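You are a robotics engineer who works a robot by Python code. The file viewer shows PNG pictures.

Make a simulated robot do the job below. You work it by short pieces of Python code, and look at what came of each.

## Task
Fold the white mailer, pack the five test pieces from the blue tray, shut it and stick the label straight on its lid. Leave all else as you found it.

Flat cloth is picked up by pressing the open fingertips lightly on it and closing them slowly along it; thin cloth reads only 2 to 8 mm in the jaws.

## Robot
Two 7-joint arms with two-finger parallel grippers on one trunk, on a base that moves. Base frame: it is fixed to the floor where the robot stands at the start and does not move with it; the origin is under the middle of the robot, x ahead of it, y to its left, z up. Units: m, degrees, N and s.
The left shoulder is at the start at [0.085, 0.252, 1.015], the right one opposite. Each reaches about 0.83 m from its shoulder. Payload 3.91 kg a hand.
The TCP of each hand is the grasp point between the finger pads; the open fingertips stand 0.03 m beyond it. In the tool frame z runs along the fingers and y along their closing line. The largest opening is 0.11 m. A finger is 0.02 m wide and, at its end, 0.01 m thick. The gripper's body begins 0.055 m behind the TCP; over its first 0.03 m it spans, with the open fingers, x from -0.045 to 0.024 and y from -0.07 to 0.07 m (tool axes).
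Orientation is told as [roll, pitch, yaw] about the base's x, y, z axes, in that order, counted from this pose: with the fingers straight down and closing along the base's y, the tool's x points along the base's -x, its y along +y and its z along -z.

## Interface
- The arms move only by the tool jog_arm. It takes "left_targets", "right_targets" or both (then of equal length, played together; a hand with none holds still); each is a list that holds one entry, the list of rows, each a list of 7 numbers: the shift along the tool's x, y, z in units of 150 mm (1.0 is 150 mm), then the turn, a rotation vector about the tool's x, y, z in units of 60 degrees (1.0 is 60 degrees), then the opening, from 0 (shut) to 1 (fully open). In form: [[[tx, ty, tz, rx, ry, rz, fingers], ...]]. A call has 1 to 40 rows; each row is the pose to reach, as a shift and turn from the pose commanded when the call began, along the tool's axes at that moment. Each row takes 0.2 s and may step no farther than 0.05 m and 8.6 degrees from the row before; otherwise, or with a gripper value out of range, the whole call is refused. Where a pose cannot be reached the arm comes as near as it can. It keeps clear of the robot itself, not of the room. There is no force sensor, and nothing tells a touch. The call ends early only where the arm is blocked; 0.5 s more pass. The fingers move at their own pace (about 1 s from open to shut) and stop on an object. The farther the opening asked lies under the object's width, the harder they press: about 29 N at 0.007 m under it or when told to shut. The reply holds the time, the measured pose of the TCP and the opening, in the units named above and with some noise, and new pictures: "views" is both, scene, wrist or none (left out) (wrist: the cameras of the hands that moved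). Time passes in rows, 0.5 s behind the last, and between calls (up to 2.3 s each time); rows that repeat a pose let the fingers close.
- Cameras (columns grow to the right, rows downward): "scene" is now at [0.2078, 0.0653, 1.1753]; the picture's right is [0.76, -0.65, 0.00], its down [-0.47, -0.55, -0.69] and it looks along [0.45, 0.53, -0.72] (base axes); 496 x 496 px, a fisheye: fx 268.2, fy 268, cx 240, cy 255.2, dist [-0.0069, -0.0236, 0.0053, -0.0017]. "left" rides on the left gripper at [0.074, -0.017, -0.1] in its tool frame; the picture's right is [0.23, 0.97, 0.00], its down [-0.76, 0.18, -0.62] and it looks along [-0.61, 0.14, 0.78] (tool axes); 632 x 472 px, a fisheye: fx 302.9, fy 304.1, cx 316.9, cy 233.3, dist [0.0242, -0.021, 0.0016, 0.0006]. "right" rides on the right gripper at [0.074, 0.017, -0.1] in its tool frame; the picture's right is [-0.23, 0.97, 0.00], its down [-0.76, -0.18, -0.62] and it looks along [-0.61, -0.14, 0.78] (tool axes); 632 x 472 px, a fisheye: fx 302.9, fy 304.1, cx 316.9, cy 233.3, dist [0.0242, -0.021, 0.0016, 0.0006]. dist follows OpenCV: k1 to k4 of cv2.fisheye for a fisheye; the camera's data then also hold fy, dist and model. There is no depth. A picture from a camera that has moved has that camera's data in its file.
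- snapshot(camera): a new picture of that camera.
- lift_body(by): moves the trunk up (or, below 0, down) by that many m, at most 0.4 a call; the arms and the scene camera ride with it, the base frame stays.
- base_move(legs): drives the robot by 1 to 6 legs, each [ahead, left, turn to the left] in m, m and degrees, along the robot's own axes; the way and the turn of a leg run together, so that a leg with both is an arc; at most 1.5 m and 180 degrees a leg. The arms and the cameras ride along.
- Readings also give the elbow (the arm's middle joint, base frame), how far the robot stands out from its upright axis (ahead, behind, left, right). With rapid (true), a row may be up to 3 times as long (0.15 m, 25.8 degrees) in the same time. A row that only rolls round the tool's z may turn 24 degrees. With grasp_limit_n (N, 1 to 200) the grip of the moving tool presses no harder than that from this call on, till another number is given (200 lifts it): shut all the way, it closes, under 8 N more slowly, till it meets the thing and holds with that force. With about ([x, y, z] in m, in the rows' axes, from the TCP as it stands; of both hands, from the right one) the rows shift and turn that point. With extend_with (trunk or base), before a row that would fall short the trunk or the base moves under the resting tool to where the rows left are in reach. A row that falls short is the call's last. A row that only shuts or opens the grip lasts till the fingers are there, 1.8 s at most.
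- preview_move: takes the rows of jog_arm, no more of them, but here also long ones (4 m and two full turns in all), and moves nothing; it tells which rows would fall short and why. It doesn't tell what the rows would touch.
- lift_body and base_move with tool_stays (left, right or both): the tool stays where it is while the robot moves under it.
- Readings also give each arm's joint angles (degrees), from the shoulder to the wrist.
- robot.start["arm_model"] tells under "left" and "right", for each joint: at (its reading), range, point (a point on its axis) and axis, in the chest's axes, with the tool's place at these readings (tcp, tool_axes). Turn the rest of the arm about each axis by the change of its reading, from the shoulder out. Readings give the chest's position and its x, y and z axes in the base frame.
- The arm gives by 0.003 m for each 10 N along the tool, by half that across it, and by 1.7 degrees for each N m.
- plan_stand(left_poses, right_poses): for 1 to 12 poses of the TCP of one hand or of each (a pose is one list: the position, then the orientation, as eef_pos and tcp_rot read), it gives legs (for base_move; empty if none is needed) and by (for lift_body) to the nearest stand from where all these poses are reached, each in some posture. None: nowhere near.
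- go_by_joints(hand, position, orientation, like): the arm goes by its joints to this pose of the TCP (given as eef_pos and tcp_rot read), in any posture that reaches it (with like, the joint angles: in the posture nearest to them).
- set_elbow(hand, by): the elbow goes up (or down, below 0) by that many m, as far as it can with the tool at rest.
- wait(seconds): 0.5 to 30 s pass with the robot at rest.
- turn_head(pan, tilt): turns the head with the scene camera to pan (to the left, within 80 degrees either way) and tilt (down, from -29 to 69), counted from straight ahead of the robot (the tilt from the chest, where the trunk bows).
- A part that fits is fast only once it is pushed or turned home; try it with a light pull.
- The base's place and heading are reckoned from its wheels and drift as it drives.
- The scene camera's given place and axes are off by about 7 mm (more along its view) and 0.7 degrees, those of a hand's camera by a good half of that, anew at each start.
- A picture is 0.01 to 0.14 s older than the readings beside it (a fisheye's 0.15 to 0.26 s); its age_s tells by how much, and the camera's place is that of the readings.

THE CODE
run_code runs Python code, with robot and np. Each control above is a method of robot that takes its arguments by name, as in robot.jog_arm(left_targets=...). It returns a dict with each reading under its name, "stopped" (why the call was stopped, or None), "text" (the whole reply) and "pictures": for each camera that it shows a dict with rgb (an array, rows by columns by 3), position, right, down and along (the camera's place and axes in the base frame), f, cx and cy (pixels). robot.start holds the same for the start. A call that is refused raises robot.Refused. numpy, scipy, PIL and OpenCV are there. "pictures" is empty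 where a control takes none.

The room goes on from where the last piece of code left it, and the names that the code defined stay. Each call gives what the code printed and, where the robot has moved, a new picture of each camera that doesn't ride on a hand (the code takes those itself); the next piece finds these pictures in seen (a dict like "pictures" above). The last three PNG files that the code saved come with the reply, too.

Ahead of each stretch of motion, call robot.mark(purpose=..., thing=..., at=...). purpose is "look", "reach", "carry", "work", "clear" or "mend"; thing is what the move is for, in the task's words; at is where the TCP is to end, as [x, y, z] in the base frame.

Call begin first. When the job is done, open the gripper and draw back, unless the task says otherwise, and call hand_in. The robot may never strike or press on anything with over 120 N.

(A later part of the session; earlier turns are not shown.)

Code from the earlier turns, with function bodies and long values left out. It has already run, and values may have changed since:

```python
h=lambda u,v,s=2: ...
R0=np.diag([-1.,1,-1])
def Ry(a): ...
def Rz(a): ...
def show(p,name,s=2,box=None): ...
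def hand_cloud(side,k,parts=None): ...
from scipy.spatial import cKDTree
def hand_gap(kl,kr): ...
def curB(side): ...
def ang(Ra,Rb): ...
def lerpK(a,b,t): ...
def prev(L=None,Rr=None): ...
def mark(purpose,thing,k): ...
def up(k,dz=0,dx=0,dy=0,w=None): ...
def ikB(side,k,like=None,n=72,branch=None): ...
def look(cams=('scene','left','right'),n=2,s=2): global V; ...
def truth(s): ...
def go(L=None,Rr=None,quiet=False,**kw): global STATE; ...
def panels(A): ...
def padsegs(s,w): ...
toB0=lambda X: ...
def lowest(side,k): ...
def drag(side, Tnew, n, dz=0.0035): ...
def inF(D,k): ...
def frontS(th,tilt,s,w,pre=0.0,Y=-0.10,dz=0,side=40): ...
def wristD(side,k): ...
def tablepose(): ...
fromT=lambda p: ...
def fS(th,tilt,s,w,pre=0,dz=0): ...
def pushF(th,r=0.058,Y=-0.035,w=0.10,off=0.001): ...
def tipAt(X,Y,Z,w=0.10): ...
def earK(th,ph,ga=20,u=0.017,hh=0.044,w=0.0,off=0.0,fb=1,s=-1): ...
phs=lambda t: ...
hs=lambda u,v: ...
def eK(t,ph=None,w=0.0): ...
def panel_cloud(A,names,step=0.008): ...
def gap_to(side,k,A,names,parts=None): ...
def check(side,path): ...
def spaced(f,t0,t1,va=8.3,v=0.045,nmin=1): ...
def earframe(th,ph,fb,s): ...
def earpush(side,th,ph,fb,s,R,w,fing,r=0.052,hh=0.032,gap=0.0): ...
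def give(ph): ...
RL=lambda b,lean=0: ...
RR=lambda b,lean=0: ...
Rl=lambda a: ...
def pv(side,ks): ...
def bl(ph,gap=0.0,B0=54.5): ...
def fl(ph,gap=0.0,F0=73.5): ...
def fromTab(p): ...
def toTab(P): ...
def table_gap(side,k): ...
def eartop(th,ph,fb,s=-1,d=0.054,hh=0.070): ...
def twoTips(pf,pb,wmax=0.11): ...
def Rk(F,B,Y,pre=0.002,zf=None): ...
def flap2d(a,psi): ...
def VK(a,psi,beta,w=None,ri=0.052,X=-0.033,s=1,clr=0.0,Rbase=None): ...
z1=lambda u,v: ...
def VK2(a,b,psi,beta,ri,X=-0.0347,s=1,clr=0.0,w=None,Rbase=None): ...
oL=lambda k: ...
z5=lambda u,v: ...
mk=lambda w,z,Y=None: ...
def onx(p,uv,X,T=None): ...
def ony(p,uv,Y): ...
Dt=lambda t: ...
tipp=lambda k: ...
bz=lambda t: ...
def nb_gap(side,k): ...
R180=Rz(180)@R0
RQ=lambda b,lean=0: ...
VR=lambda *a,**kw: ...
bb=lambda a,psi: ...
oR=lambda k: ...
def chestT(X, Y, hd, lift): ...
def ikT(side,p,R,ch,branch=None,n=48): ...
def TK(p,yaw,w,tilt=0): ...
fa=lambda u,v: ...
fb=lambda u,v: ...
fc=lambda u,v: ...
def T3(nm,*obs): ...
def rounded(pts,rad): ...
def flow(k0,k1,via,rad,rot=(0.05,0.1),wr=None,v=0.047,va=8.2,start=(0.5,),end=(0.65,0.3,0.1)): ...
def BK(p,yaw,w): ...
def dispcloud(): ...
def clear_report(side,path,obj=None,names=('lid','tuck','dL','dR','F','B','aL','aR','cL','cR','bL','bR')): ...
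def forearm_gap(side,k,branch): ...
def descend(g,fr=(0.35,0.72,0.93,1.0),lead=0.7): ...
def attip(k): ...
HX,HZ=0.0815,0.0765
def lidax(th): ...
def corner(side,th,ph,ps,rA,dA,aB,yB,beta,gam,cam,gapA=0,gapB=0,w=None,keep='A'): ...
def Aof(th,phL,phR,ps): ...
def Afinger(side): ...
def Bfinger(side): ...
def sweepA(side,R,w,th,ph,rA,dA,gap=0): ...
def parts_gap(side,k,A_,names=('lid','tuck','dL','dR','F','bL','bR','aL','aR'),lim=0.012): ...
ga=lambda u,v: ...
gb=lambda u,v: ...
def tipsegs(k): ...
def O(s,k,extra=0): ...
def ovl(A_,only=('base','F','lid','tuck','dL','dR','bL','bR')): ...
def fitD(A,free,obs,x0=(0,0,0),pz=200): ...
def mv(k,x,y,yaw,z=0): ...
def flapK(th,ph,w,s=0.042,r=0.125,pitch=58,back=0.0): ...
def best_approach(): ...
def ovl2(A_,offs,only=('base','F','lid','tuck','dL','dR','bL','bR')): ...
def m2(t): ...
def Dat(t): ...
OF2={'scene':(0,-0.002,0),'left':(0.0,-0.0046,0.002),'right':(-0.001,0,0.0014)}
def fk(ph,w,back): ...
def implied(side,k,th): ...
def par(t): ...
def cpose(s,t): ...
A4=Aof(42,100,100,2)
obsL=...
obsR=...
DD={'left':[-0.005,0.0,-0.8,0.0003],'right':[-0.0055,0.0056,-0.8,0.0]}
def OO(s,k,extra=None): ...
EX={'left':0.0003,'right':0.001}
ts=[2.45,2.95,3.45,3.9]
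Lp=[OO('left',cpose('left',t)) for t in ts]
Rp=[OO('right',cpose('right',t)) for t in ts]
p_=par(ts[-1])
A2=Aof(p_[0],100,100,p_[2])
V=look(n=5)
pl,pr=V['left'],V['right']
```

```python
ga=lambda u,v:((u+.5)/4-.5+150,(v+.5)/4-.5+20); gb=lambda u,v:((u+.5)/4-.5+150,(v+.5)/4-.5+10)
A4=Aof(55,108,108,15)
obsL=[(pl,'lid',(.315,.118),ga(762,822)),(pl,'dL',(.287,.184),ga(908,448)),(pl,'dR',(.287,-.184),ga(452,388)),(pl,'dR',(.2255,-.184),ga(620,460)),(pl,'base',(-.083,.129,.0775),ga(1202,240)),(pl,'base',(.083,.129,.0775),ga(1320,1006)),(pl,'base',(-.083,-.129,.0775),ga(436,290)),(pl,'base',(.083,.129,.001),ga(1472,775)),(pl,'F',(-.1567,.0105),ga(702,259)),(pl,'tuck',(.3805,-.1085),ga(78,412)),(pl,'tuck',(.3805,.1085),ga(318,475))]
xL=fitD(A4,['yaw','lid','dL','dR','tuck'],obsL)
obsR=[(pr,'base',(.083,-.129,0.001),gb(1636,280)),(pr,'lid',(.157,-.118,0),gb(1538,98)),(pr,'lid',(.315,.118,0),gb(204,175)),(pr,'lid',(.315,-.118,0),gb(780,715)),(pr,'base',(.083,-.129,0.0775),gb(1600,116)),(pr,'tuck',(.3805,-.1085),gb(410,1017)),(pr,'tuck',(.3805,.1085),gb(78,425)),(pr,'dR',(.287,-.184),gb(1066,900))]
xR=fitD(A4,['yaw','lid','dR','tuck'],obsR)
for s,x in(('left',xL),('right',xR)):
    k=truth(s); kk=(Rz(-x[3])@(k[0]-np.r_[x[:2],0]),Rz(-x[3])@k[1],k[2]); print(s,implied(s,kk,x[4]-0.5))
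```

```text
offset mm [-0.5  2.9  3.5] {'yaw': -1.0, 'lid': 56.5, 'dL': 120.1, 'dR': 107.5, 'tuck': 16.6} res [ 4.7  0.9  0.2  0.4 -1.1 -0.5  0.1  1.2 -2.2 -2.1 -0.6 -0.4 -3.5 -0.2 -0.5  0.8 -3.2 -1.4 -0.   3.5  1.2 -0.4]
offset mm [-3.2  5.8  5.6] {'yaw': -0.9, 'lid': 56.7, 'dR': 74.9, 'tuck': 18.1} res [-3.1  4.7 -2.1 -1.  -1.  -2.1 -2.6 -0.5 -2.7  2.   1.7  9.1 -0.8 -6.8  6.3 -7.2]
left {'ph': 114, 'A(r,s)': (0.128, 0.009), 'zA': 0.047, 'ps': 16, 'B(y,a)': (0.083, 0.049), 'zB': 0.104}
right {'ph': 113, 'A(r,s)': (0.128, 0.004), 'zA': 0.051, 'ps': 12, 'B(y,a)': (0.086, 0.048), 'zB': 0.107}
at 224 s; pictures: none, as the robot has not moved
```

```python
def tips2(th,ps,aB,yB,Ar,ud,side='right'):
    sg=1 if side=='left' else -1; out=np.array([0,sg,0.]); er,ed=lidax(th); H=np.array([HX,0,HZ])
    cp,sp=np.cos(np.radians(ps)),np.sin(np.radians(ps)); nB=er*sp-ed*cp
    PB=H+er*0.158+out*yB+aB*(er*cp+ed*sp); TA=H+er*Ar[0]+ed*Ar[1]+out*Ar[2]; ud=er*ud[0]+ed*ud[1]-out*ud[2]; oB=0.008
    for i in range(6):
        TBb=PB+nB*(0.001+oB); c=TBb-TA; w=np.linalg.norm(c); c/=w; u=ud-c*(ud@c); u/=np.linalg.norm(u); x=np.cross(c,u)
        oB=0.01*abs(x@nB)+max(0,-0.01*(c@nB))
    y=-c
    return (TA+c*w/2-0.03*u,np.stack([np.cross(y,u),y,u],1),w)
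def gate(th,ps,de,ac=0.041,yt=0.089,dw=0):
    er,ed=lidax(th); H=np.array([HX,0,HZ]); g=np.radians(ps-de); c=er*np.cos(g)+ed*np.sin(g); u=np.array([0,1.,0]); y=-c
    t=er*np.cos(np.radians(ps))+ed*np.sin(np.radians(ps)); w=(0.002+0.02*np.cos(np.radians(de)))/np.sin(np.radians(de))
    return (H+er*0.158+t*ac+np.array([0,-yt,0])-0.03*u,np.stack([np.cross(y,u),y,u],1),max(0,w+dw))
DD['right']=[-0.001,0.0065,-0.9,0.001]; EX={'left':0,'right':0}
def unO(s,k): x,y,yw,z=DD[s]; return (Rz(-yw)@(k[0]-[x,y,z]),Rz(-yw)@k[1],k[2])
kc=unO('right',curB('right')); er,ed=lidax(56); 
for nm,sgn in(('A',1),('B',-1)):
    e=kc[0]+kc[1]@np.array([0,sgn*kc[2]/2,0.03])-[HX,0,HZ]; print(nm,round(e@er,3),round(e@ed,3),round(-e[1],3))
u=kc[1][:,2]; print('u',u@er,u@ed,u[1])
W=[tips2(56,13,0.052,0.088,(0.138,0.018,0.130),(-0.4,0.33,0.85)),
   tips2(56,12,0.052,0.090,(0.158,0.022,0.128),(-0.4,0.25,0.85)),
   tips2(56,12,0.053,0.090,(0.174,0.024,0.116),(-0.4,0.17,0.85)),
   tips2(56,12,0.054,0.089,(0.182,0.022,0.102),(-0.3,0.08,0.9)),
   gate(56,12,37,dw=0.003)]
pk=kc
for k in W:
    print(k[0].round(3),round(k[2],3),'rot',round(ang(pk[1],k[1])),implied('right',k,56)['ps'],parts_gap('right',k,Aof(56,90,90,12),lim=0.012)); pk=k
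for th,ps,de in[(56,12,37),(55,30,48),(54,48,60),(53,66,72),(52,80,80)]:
    k=gate(th,ps,de); print(th,ps,k[0].round(3),round(k[2],4),round(wristD('right',k),3),ikB('right',k,branch=1),parts_gap('right',k,Aof(th,90,90,ps),lim=0.012),round(lowest('right',k),3) if 'lowest' in globals() else '')
```

```text
A 0.131 0.015 0.118
B 0.201 0.003 0.081
u -0.35591319572593383 0.4558919879975434 0.8157746578484768
[-0.074 -0.134  0.181] 0.085 rot 8 13 ['f-tip/tuck:2', 'f+tip/dR:10']
[-0.085 -0.134  0.185] 0.068 rot 10 12 ['f-tip/tuck:3', 'f+tip/dR:11']
[-0.094 -0.129  0.186] 0.051 rot 9 12 ['f-tip/tuck:4']
[-0.096 -0.124  0.185] 0.038 rot 11 12 ['f+tip/tuck:7', 'f-tip/tuck:3', 'f-/tuck:11']
[-0.088 -0.119  0.18 ] 0.033 rot 21 11 ['f+tip/tuck:2', 'f+/tuck:2', 'f-tip/tuck:2', 'f-/tuck:6']
Traceback (most recent call last):
  File "code188", line 29, in <module>
    k=gate(th,ps,de); print(th,ps,k[0].round(3),round(k[2],4),round(wristD('right',k),3),ikB('right',k,branch=1),parts_gap('right',k,Aof(th,90,90,ps),lim=0.012),round(lowest('right',k),3) if 'lowest' in globals() else '')
                                                                                                                                                                 ~~~~~^^^^^^^^^^^^^^^^^^^^^
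TypeError: type dict doesn't define __round__ method
at 224 s; pictures: none, as the robot has not moved
```

```python
def chain(k0,W,va=8.2,v=0.04):
    ks=[k0]+list(W); c=np.r_[0,np.cumsum([max(ang(ks[i][1],ks[i+1][1])/va,np.linalg.norm(ks[i][0]-ks[i+1][0])/v,0.3) for i in range(len(W))])]
    n=int(np.ceil(c[-1])); out=[]
    for x in np.arange(1,n+1)/n*c[-1]:
        i=min(len(W)-1,np.searchsorted(c,x-1e-9)-1); out.append(lerpK(ks[i],ks[i+1],(x-c[i])/(c[i+1]-c[i])))
    return out
G0=gate(56,12,30,ac=0.037,dw=0.004)
Rn=chain(kc,W[:4]+[G0])
for k in Rn: print(k[0].round(3),round(k[2],4),implied('right',k,56)['ps'],parts_gap('right',k,Aof(56,90,90,12),lim=0.01))
GS=[(56,12,30,0.037),(55.5,23,38,0.038),(55,35,47,0.039),(54,47,56,0.040),(53,59,65,0.041),(52.5,70,73,0.042),(52,80,80,0.042)]
for th,ps,de,ac in GS:
    k=gate(th,ps,de,ac); print(th,ps,k[0].round(3),round(k[2],4),round(wristD('right',k),3),ikB('right',k,branch=1),parts_gap('right',k,Aof(th,90,90,ps),lim=0.012))
def pusher(th,ps,a,Y=0.01,w=0.05,gap=0,tilt=0):
    er,ed=lidax(th); H=np.array([HX,0,HZ]); cp,sp=np.cos(np.radians(ps)),np.sin(np.radians(ps)); nB=er*sp-ed*cp
    P=H+er*0.158+a*(er*cp+ed*sp)+nB*(0.001+gap)+[0,Y,0]; R=Ry(-tilt)@R0
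    return (P-R@np.array([-0.01,0,0.03]),R,w)
DD['left']=[-0.001,0.0015,-1.0,0.0005]
kl=curB('left'); hov=up(OO('left',pusher(52,62,0.048,tilt=5)),0.062,-0.004)
Lp=flow(kl,hov,[kl[0]+[-0.004,0.028,0.03],kl[0]+[-0.02,0.005,0.085]],[0.02,0.03],rot=(0.02,0.0),wr=(0.04,0.03),start=(0.7,),end=(0.6,0.15))
Rp=[OO('right',k) for k in Rn]; Rp.append(Rp[-1])
A5=Aof(56,95,95,12); A5.update(x=-0.001,y=0.003,yaw=-1)
t=cKDTree(panel_cloud(A5,['lid','tuck','dL','bL'],step=0.004)); print(len(Lp),[int(1000*t.query(hand_cloud('left',k))[0].min()) for k in Lp],check('left',Lp),check('right',Rp))
prev(Lp,Rp)
```

```text
[-0.073 -0.134  0.181] 0.0851 13 ['f-tip/tuck:1', 'f+tip/dR:10']
[-0.083 -0.134  0.184] 0.0721 12 ['f-tip/tuck:2', 'f+tip/dR:10']
[-0.091 -0.131  0.186] 0.057 12 ['f-tip/tuck:4']
[-0.095 -0.127  0.186] 0.0457 12 ['f-tip/tuck:4']
[-0.095 -0.123  0.184] 0.0384 12 ['f+tip/tuck:7', 'f-tip/tuck:3']
[-0.092 -0.122  0.182] 0.0398 11 ['f+tip/tuck:6', 'f+/tuck:10', 'f-tip/tuck:3', 'f-/tuck:9']
[-0.088 -0.12   0.181] 0.0412 11 ['f+tip/tuck:4', 'f+/tuck:5', 'f-tip/tuck:4', 'f-/tuck:8']
[-0.084 -0.119  0.179] 0.0426 11 ['f+tip/lid:9', 'f+/lid:8', 'f+tip/tuck:2', 'f+/tuck:2', 'f-tip/tuck:2', 'f-/tuck:6', 'f+/dR:8']
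56 12 [-0.084 -0.119  0.179] 0.0386 0.423 (35, array([  76.,   60., -102.,  109.,    9.,   43.,  -83.]), array([-0.25, -0.51,  0.34])) ['f+tip/lid:10', 'f+/lid:9', 'f+tip/tuck:2', 'f+/tuck:1', 'f-tip/tuck:1', 'f-/tuck:5', 'f+/dR:9']
55.5 23 [-0.086 -0.119  0.174] 0.0288 0.424 (36, array([  76.,   60., -102.,  108.,    9.,   43.,  -86.]), array([-0.25, -0.51,  0.34])) ['f+tip/tuck:2', 'f+/tuck:1', 'f-tip/tuck:1', 'f-/tuck:3']
55 35 [-0.087 -0.119  0.167] 0.0214 0.427 (37, array([  75.,   60., -102.,  107.,    8.,   43.,  -89.]), array([-0.25, -0.51,  0.33])) ['f+tip/tuck:2', 'f+/tuck:1', 'f-tip/tuck:2', 'f-/tuck:2']
54 47 [-0.086 -0.119  0.162] 0.0159 0.432 (38, array([  74.,   59., -102.,  106.,    8.,   44.,  -92.]), array([-0.25, -0.51,  0.33])) ['f+tip/tuck:2', 'f+/tuck:1', 'f-tip/tuck:3', 'f-/tuck:2']
53 59 [-0.083 -0.119  0.156] 0.0115 0.437 (39, array([  73.,   58., -102.,  105.,    8.,   44.,  -94.]), array([-0.25, -0.51,  0.33])) ['f+tip/tuck:2', 'f+/tuck:1', 'f-tip/tuck:2', 'f-/tuck:2']
52.5 70 [-0.079 -0.119  0.15 ] 0.0082 0.444 (41, array([  73.,   57., -101.,  103.,    8.,   45.,  -96.]), array([-0.25, -0.5 ,  0.32])) ['f+tip/tuck:1', 'f+/tuck:2', 'f-tip/tuck:3', 'f-/tuck:2', 'f+/dR:10']
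52 80 [-0.074 -0.119  0.146] 0.0056 0.451 (42, array([  72.,   57., -101.,  102.,    8.,   46.,  -99.]), array([-0.24, -0.5 ,  0.32])) ['f+tip/tuck:1', 'f+/tuck:1', 'f-tip/tuck:2', 'f-/tuck:3', 'f+tip/dR:12', 'f+/dR:6']
10 [15, 31, 39, 42, 36, 32, 29, 26, 25, 25] [] []
rows 10 min hand gap 0.060 at 9
every row is in reach
at 224 s; pictures: scene
```

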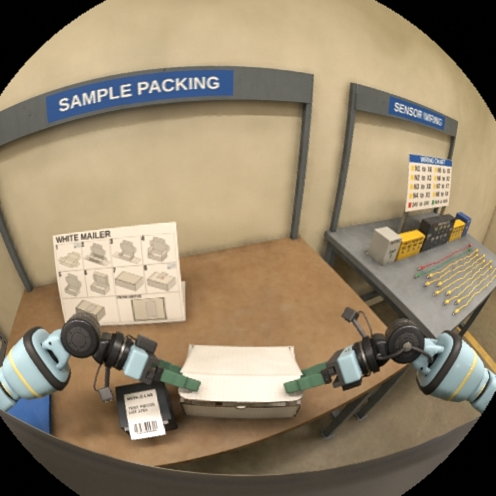

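```python
Rp=[OO('right',k) for k in Rn]; Rp=[k if i<4 else up(k,w=0.041) for i,k in enumerate(Rp)]; Rp[0]=up(Rp[0],w=curB('right')[2]+0.0035); Rp.append(Rp[-1])
print(check('right',Rp))
mark('mend','tuck flap of the white mailer',Rp[-1])
r=go(Lp,Rp)
V=look(n=3)
A2=Aof(56,90,90,11); A2.update(x=-0.002,y=0.005,yaw=-1)
ovl2(A2,OF2)
```

```text
[]
t 227.0 q L [95.5, 14.3, -80.9, 117.8, 80.4, -101.1, 101.1] R [22.6, 45.1, -30.7, 111.0, -48.7, 53.2, -35.7]
left true [-0.1035  0.0145  0.2462] true-cmd mm [ 1.2  1.2 -0.5] rot [ 0.03 -0.12  0.06] w 0.0502
right true [-0.0907 -0.1116  0.1794] true-cmd mm [-4.  -0.4 -0.3] rot [ 0.13 -0.01 -0.17] w 0.0414
at 227 s; pictures: scene, scene.png, left.png, right.png
```

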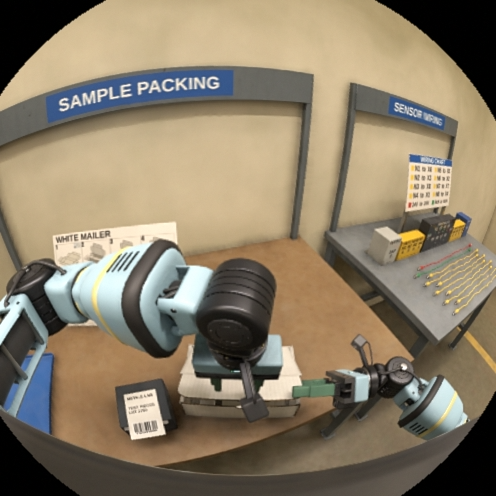

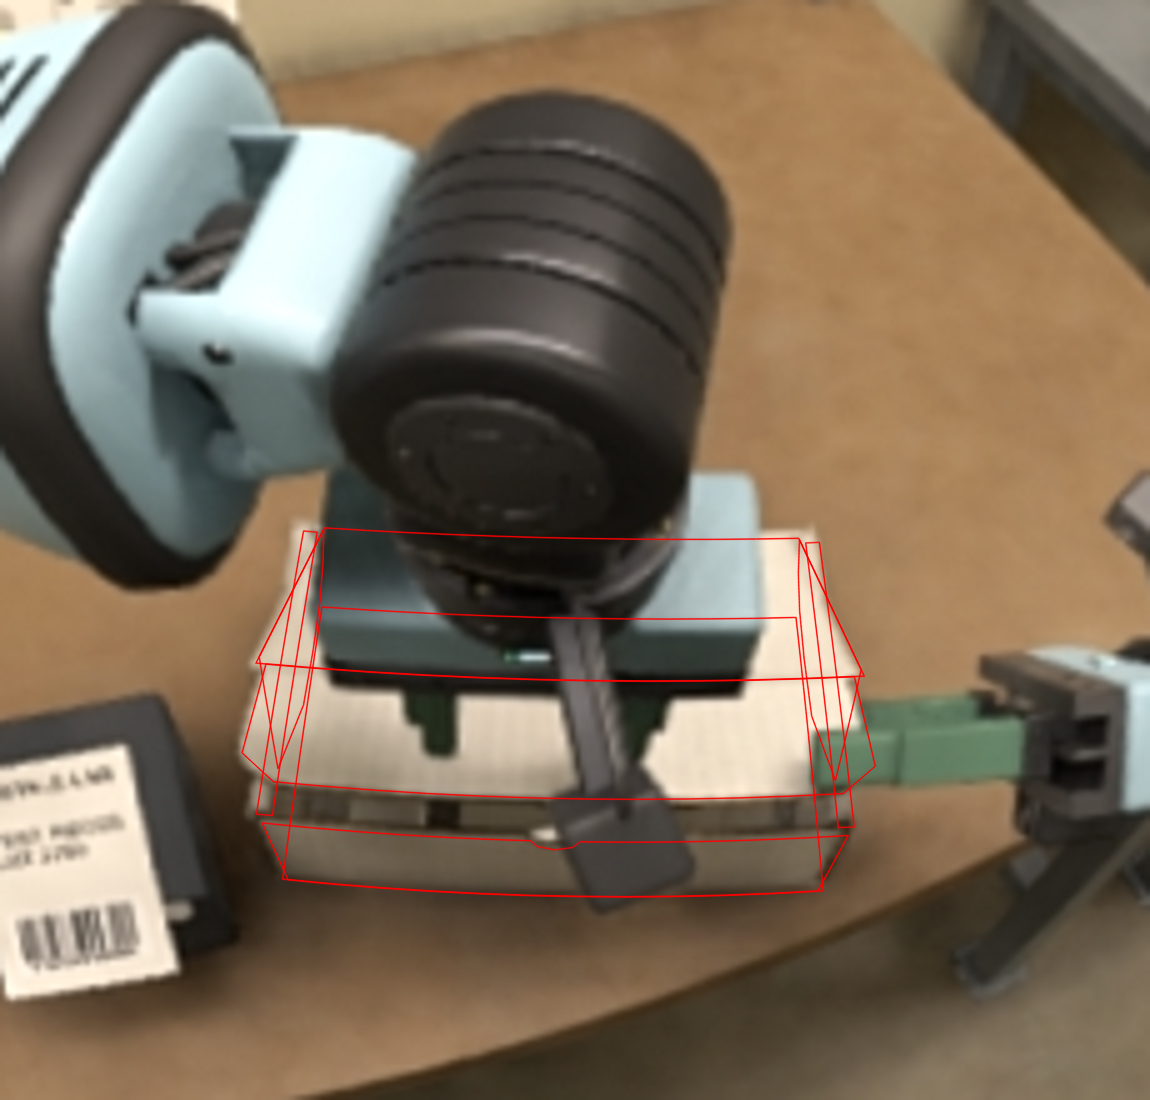

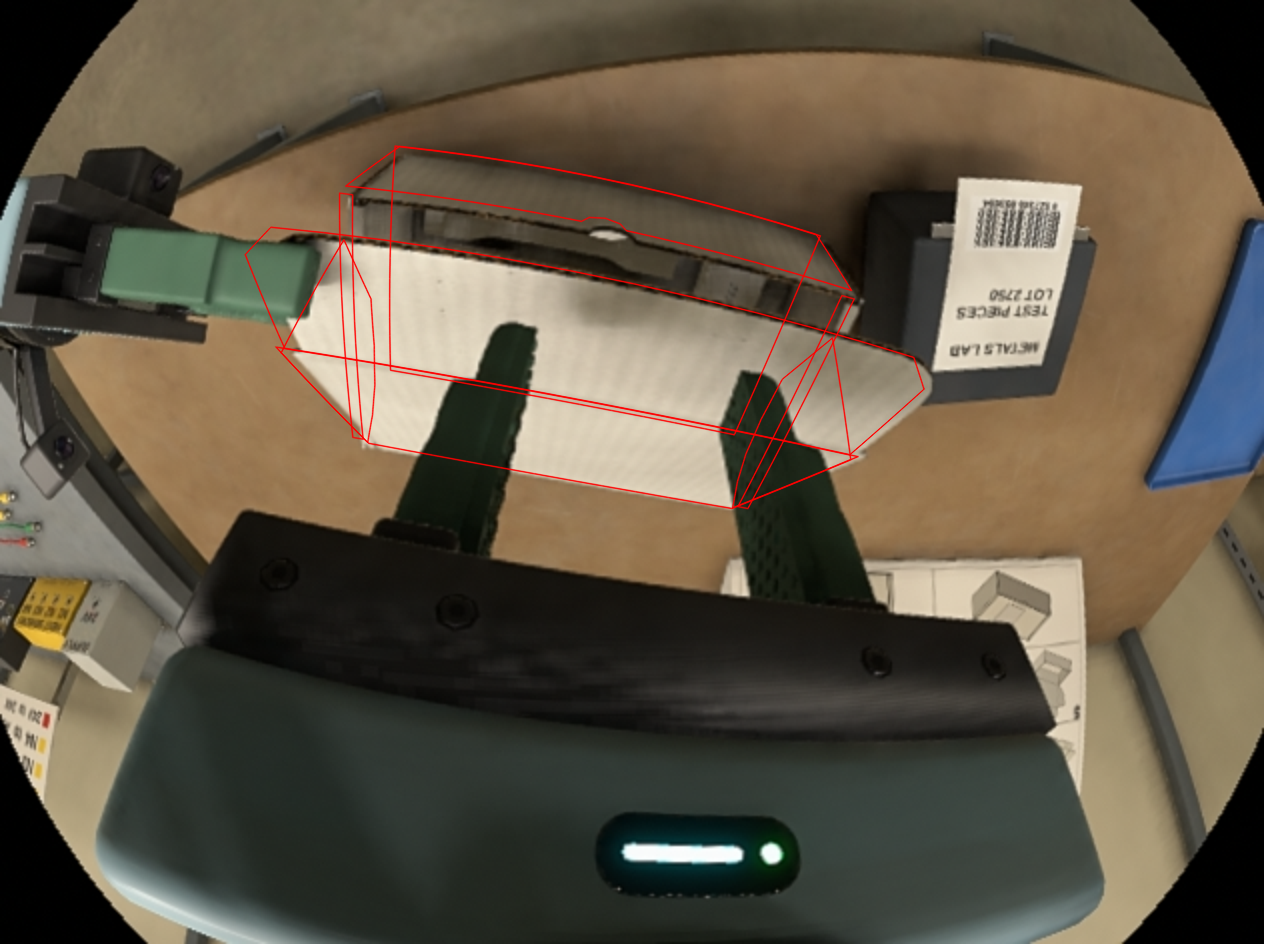

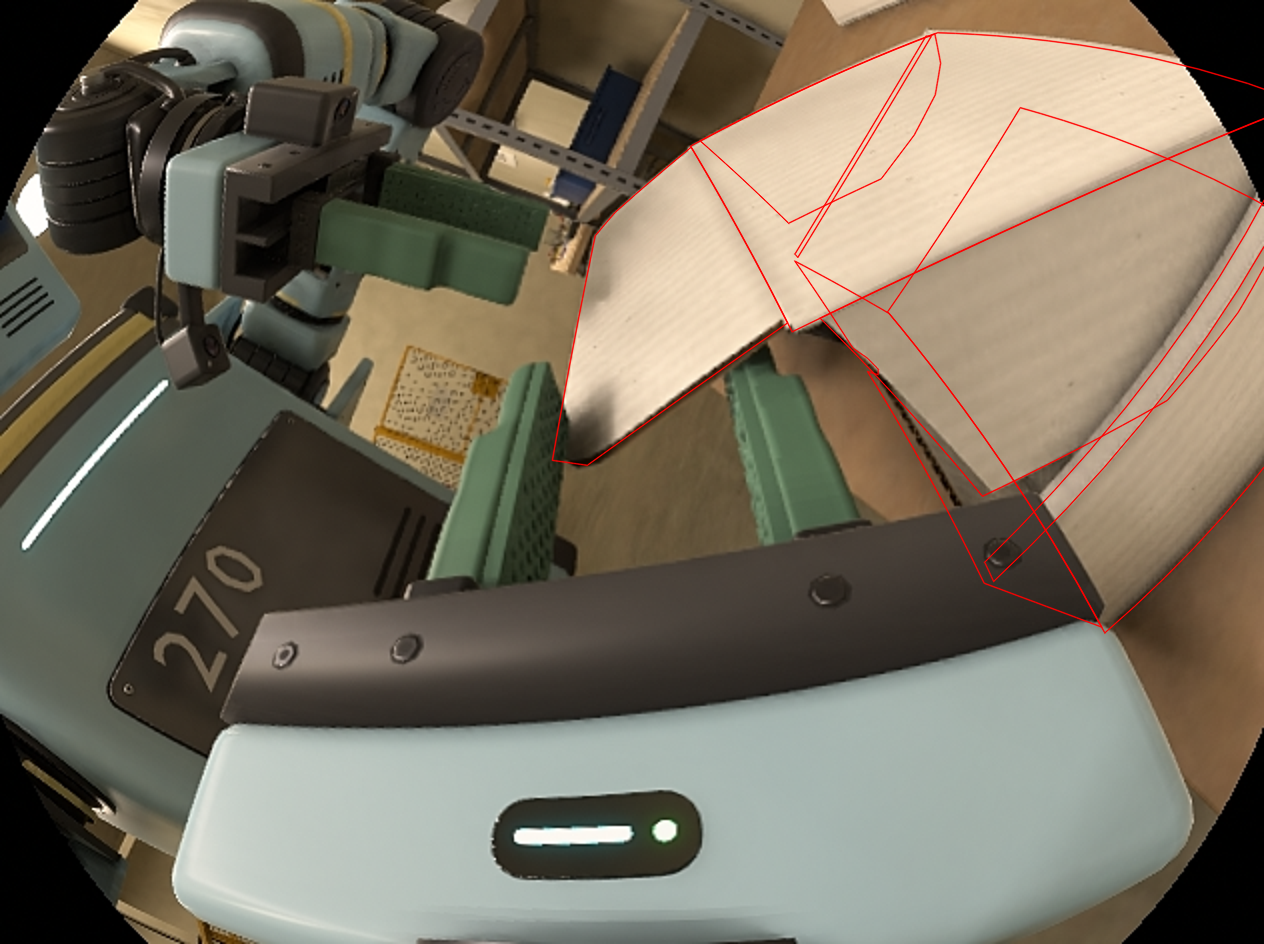

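```python
DD['right']=[0.001,0.0058,-1.0,0.0005]
dws=[-0.001,-0.002,-0.003,-0.004,-0.0045,-0.006]
Rp=[OO('right',gate(th,ps,de,ac,dw=dw)) for (th,ps,de,ac),dw in zip(GS[1:],dws)]; Rp.append(Rp[-1])
print(check('right',Rp),[round(k[2],4) for k in Rp],pv('right',Rp))
mark('work','tuck flap of the white mailer',Rp[-1])
r=go(None,Rp)
V=look(n=3)
A2=Aof(52.5,90,90,80); A2.update(x=-0.002,y=0.005,yaw=-1)
ovl2(A2,OF2)
```

```text
[] [np.float64(0.0278), np.float64(0.0194), np.float64(0.0129), np.float64(0.0075), np.float64(0.0037), 0, 0] every row is in reach
t 228.8 q L [95.4, 14.3, -80.9, 117.9, 80.4, -101.1, 101.1] R [21.8, 40.0, -29.2, 103.9, -51.3, 58.2, -52.3]
left true [-0.1033  0.0145  0.2462] true-cmd mm [ 1.3  1.3 -0.5] rot [-0.03 -0.12  0.03] w 0.0502
right true [-0.0762 -0.1121  0.1457] true-cmd mm [-0.9 -0.2 -0.5] rot [ 0.06  0.33 -0.17] w 0.002
at 229 s; pictures: scene, scene.png, left.png, right.png
```

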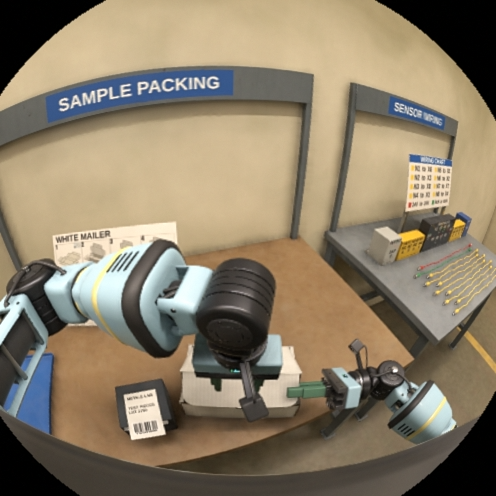

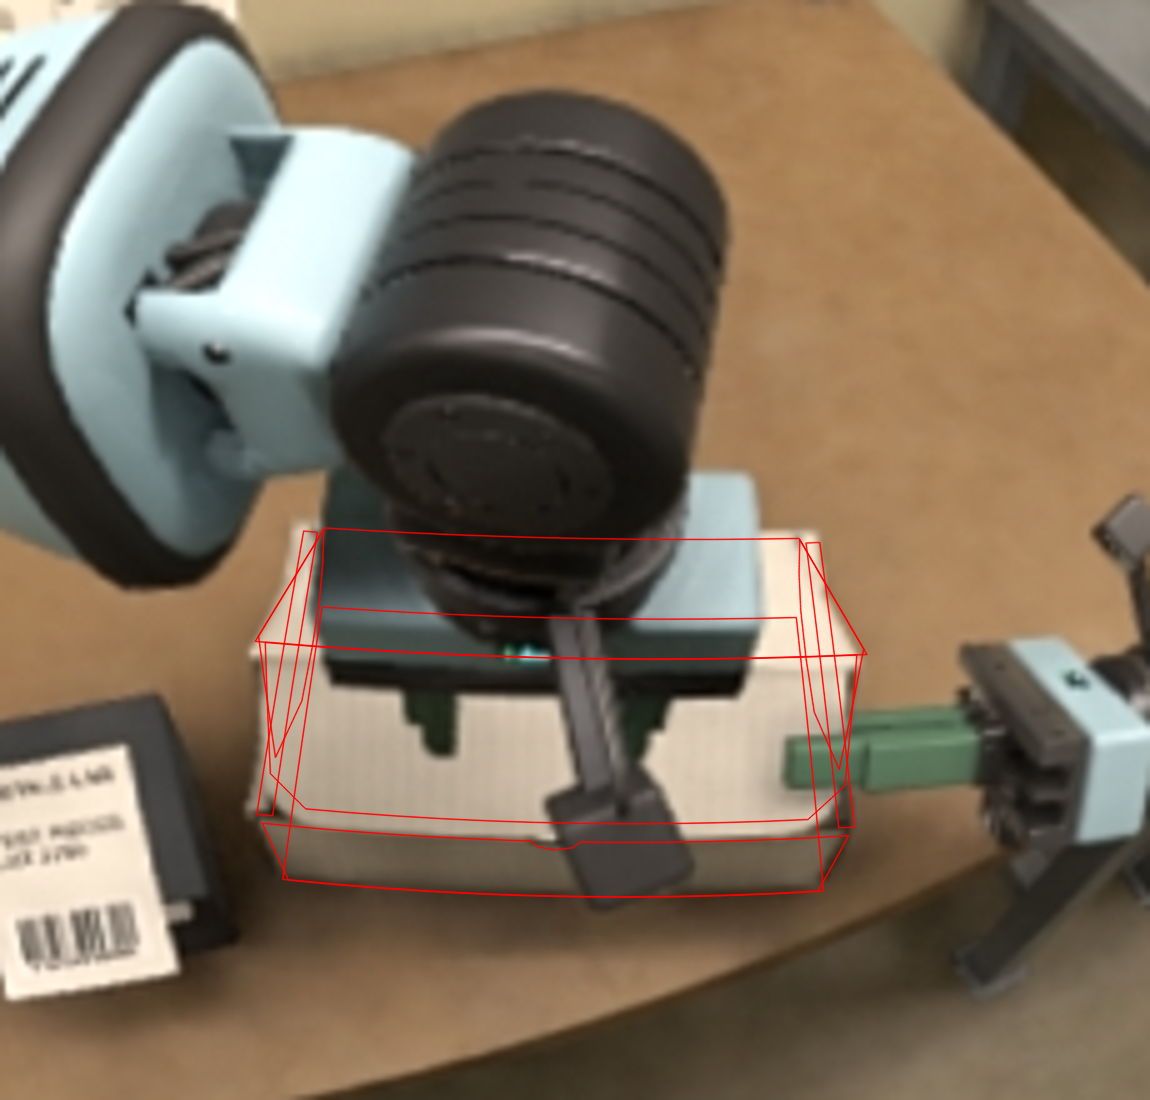

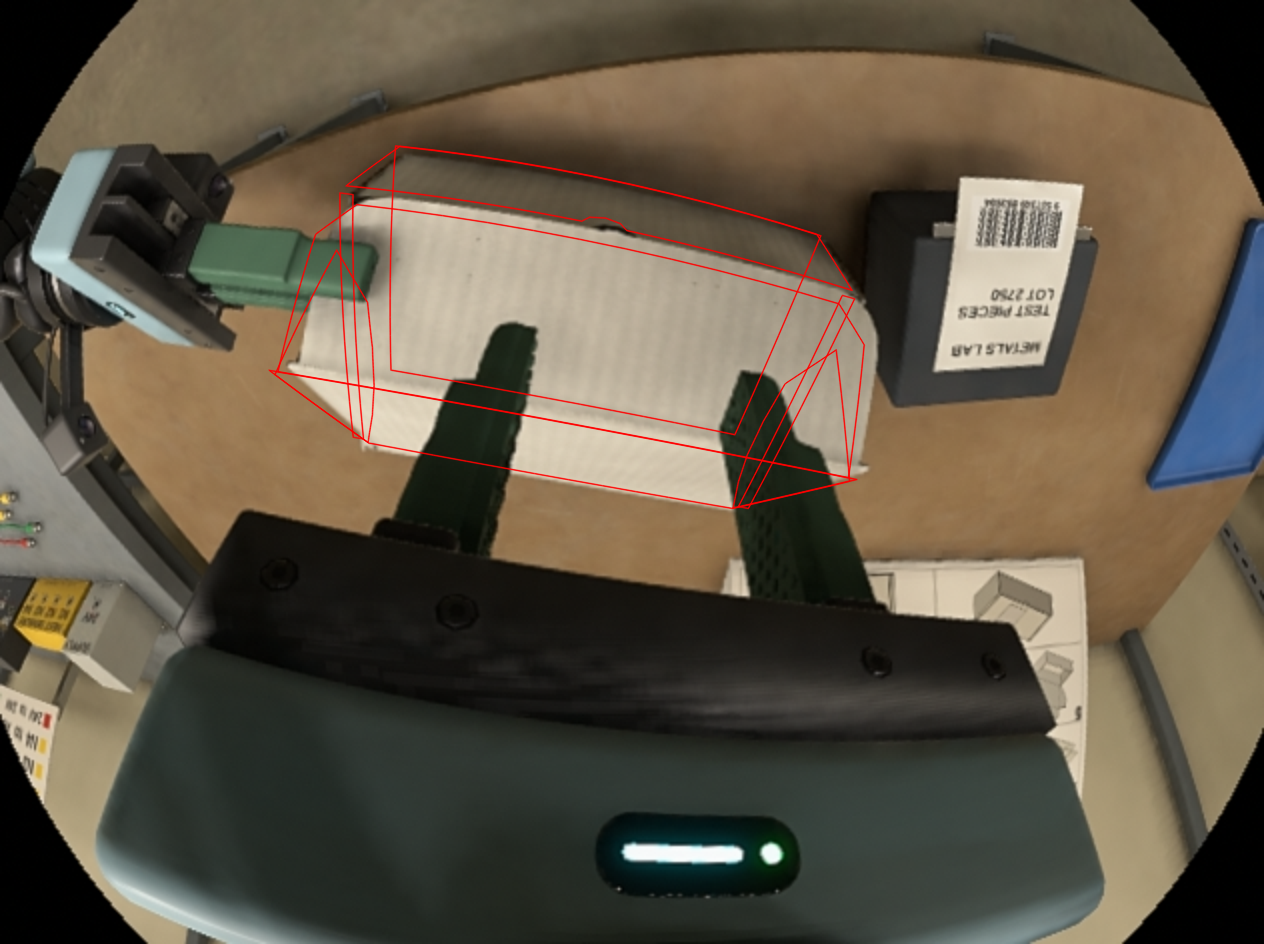

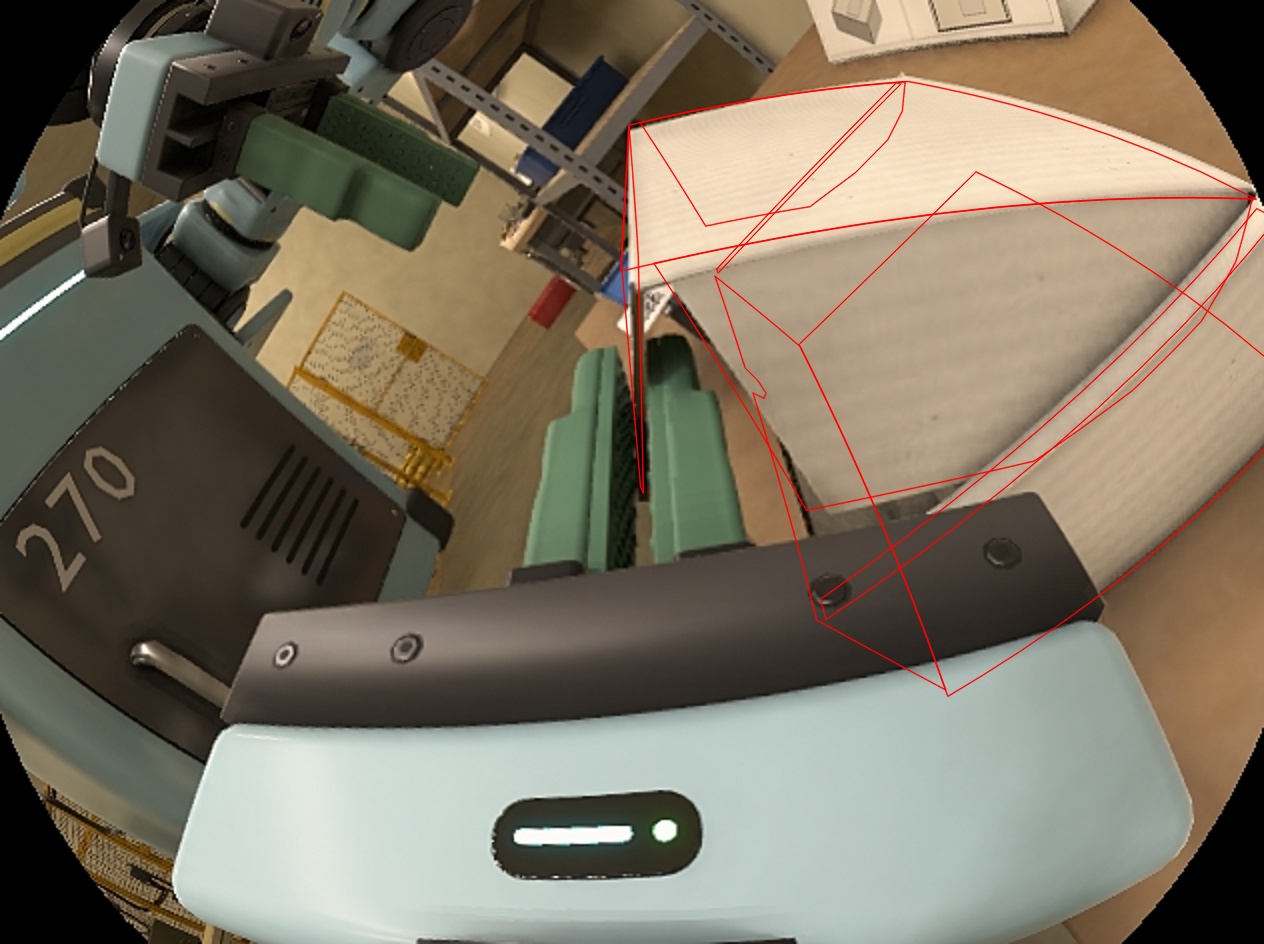

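```python
V=look(('left','right'),n=4); pl,pr=V['left'],V['right']
show(pl,'a.png',5,(130,60,460,270))
```

```text
at 229 s; pictures: left.png, right.png, a.png
```

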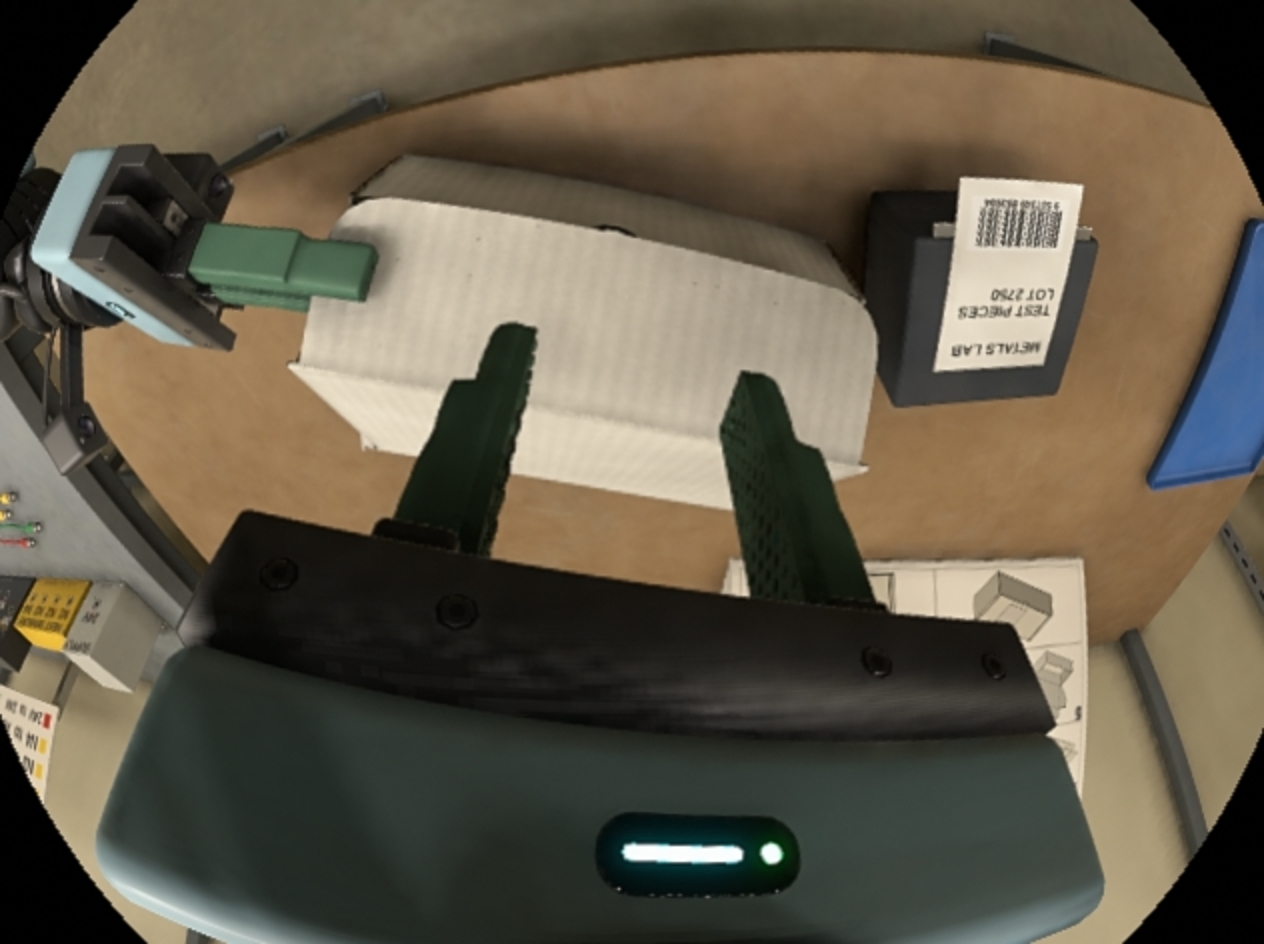

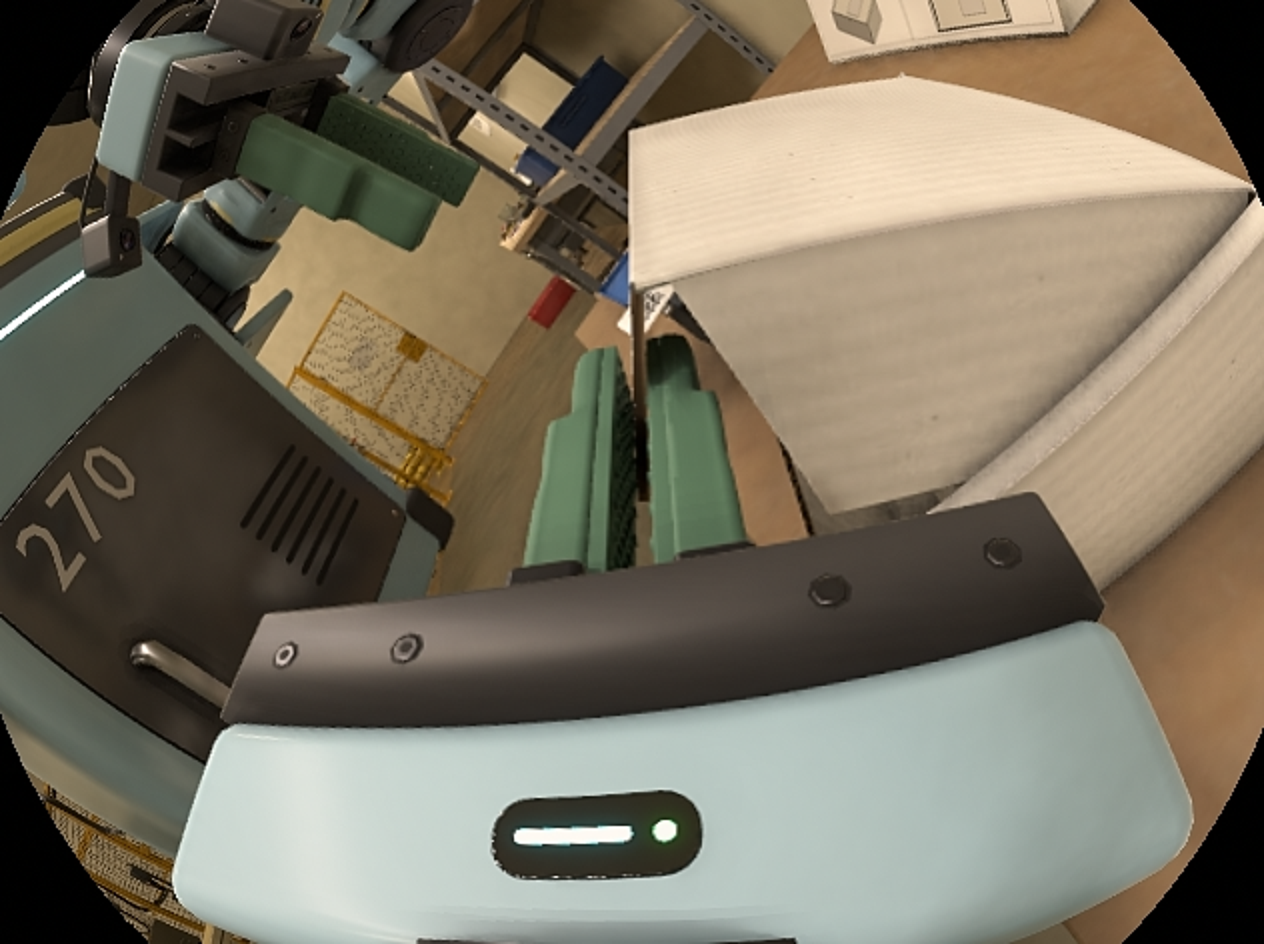

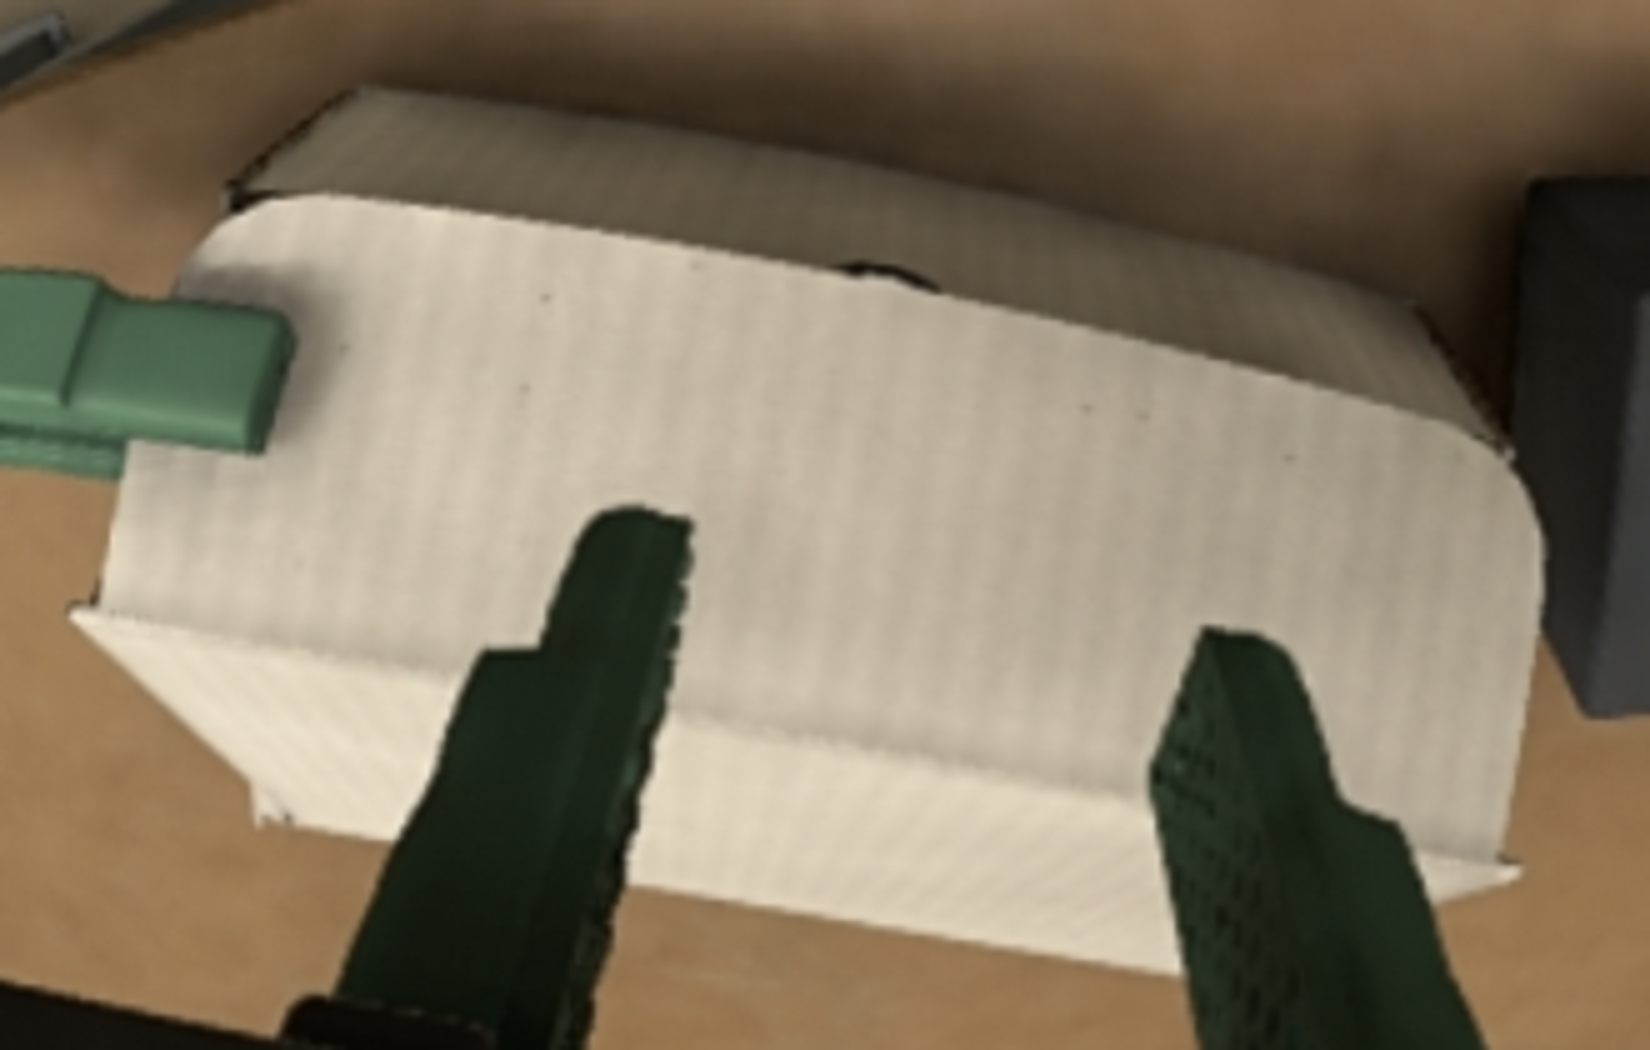

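```python
ga=lambda u,v:((u+.5)/5-.5+130,(v+.5)/5-.5+60)
A4=Aof(54,90,90,77)
obsL=[(pl,'lid',(.315,-.119,0),ga(72,612)),(pl,'lid',(.315,.119,0),ga(1521,870)),(pl,'base',(-.083,-.129,.001),ga(358,88)),(pl,'base',(-.083,.129,.001),ga(1417,302)),(pl,'base',(-.083,-.129,.0775),ga(225,185)),(pl,'base',(-.083,.129,.0775),ga(1513,452)),(pl,'base',(.083,-.129,.0775),ga(255,826)),(pl,'tuck',(.378,-.107,0),ga(232,222)),(pl,'tuck',(.378,.107,0),ga(1512,478))]
xL=fitD(A4,['yaw','lid','tuck'],obsL)
obsR=[(pr,'lid',(.157,-.118,0),h(1250,190)),(pr,'lid',(.315,.118,0),h(630,130)),(pr,'lid',(.315,-.118,0),h(632,287)),(pr,'base',(.083,.129,0.0775),h(902,74)),(pr,'tuck',(.38,-.107),h(644,495)),(pr,'dR',(.287,-.184),h(832,514))]
xR=fitD(A4,['yaw','lid','dR','tuck'],obsR)
```

```text
offset mm [3.  6.7 1. ] {'yaw': -0.5, 'lid': 56.3, 'tuck': 75.9} res [-0.  -0.9 -0.6 -0.2 -0.2 -0.9  0.9  0.2 -0.4  1.1  0.2 -0.3  0.9 -0.3 -0.5  0.3  0.2  0.8]
offset mm [ 0.  10.4  0.9] {'yaw': -1.6, 'lid': 55.5, 'dR': 85.8, 'tuck': 75.1} res [-1.4 -1.9  3.5 -0.8  2.5 -2.2  0.  -0.5  0.1  4.2 -3.9  1.3]
at 229 s; pictures: none, as the robot has not moved
```

```python
DD['left']=[0.0017,0.0054,-0.6,0.001]
kL1=OO('left',pusher(55.5,68,0.048,Y=0.005,tilt=5))
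k0=curB('left'); Lp=[lerpK(k0,kL1,f) for f in(0.35,0.75,0.95,1.0)]
kr=curB('right'); er,ed=lidax(55.5); n_=er*np.sin(np.radians(72))-ed*np.cos(np.radians(72))
kr1=(kr[0]+0.005*n_,kr[1],0.018)
BS=(np.array([0.0825+0.011+0.006,0.008,0.083]),Rz(-1)@R180,0.08)
Rout=flow(kr1,BS,[kr1[0]+[0,-0.06,0.004],(0.02,-0.19,0.185),(0.115,-0.05,0.165),BS[0]+[0.008,0,0.05]],[(0.015,0.03),0.05,0.03,0.02],rot=(0.045,0.06),wr=(0.08,0.06),start=(0.6,),end=(0.55,0.15))
A5=Aof(55.5,90,90,68); A5.update(x=0.001,y=0.008,yaw=-1)
t=cKDTree(panel_cloud(A5,['lid','tuck','dR','bR','aR','B'],step=0.004)); print(len(Rout),[int(1000*t.query(hand_cloud('right',k))[0].min()) for k in [kr1]+Rout],check('right',[kr1]+Rout),check('left',Lp))
print([int(1000*hand_gap(kL1,k)) for k in Rout]); print(pv('right',[kr1]+Rout)); print(wristD('right',BS),ikB('right',BS,branch=1))
```

```text
17 [2, 5, 31, 36, 38, 44, 47, 48, 47, 45, 46, 50, 53, 48, 39, 13, 7, 5] [] []
[74, 95, 98, 102, 109, 113, 107, 83, 69, 73, 89, 107, 117, 122, 122, 116, 115]
every row is in reach
0.591222853262639 (25, array([  87.,    2.,  -90.,   57., -104.,   80.,   57.]), array([-0.09, -0.22,  0.33]))
at 229 s; pictures: scene
```

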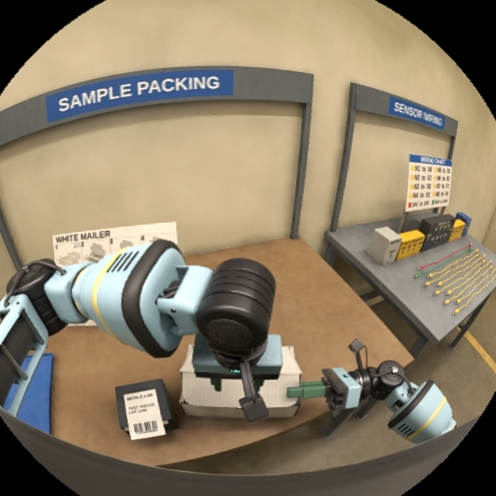

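```python
kL1=OO('left',pusher(55.5,68,0.048,Y=0.02,tilt=5))
Lp=[lerpK(k0,kL1,f) for f in(0.4,0.82,1.0)]
mark('reach','tuck flap of the white mailer',kL1)
r=go(Lp,None)
BS=(np.array([0.0825+0.011+0.007,0.004,0.083]),Rz(-1)@R180,0.09)
Rout=flow(kr1,BS,[kr1[0]+[0,-0.06,0.004],(0.02,-0.19,0.185),(0.115,-0.05,0.165),BS[0]+[0.008,0,0.05]],[(0.015,0.03),0.05,0.03,0.02],rot=(0.045,0.06),wr=(0.08,0.06),start=(0.6,),end=(0.55,0.15))
print(pv('right',[kr1]+Rout),check('right',[kr1]+Rout))
V=look(('left','right'))
```

```text
t 229.7 q L [91.7, 17.5, -90.6, 117.5, 72.0, -92.6, 99.7] R [21.9, 40.1, -29.2, 104.1, -51.3, 58.1, -52.1]
left true [-0.099   0.0277  0.1705] true-cmd mm [1.  1.2 0.1] rot [ 0.03 -0.22  0.11] w 0.0502
right true [-0.0761 -0.112   0.1461] true-cmd mm [-0.8 -0.1 -0.1] rot [ 0.06  0.37 -0.21] w 0.0018
every row is in reach []
at 230 s; pictures: scene, left.png, right.png
```

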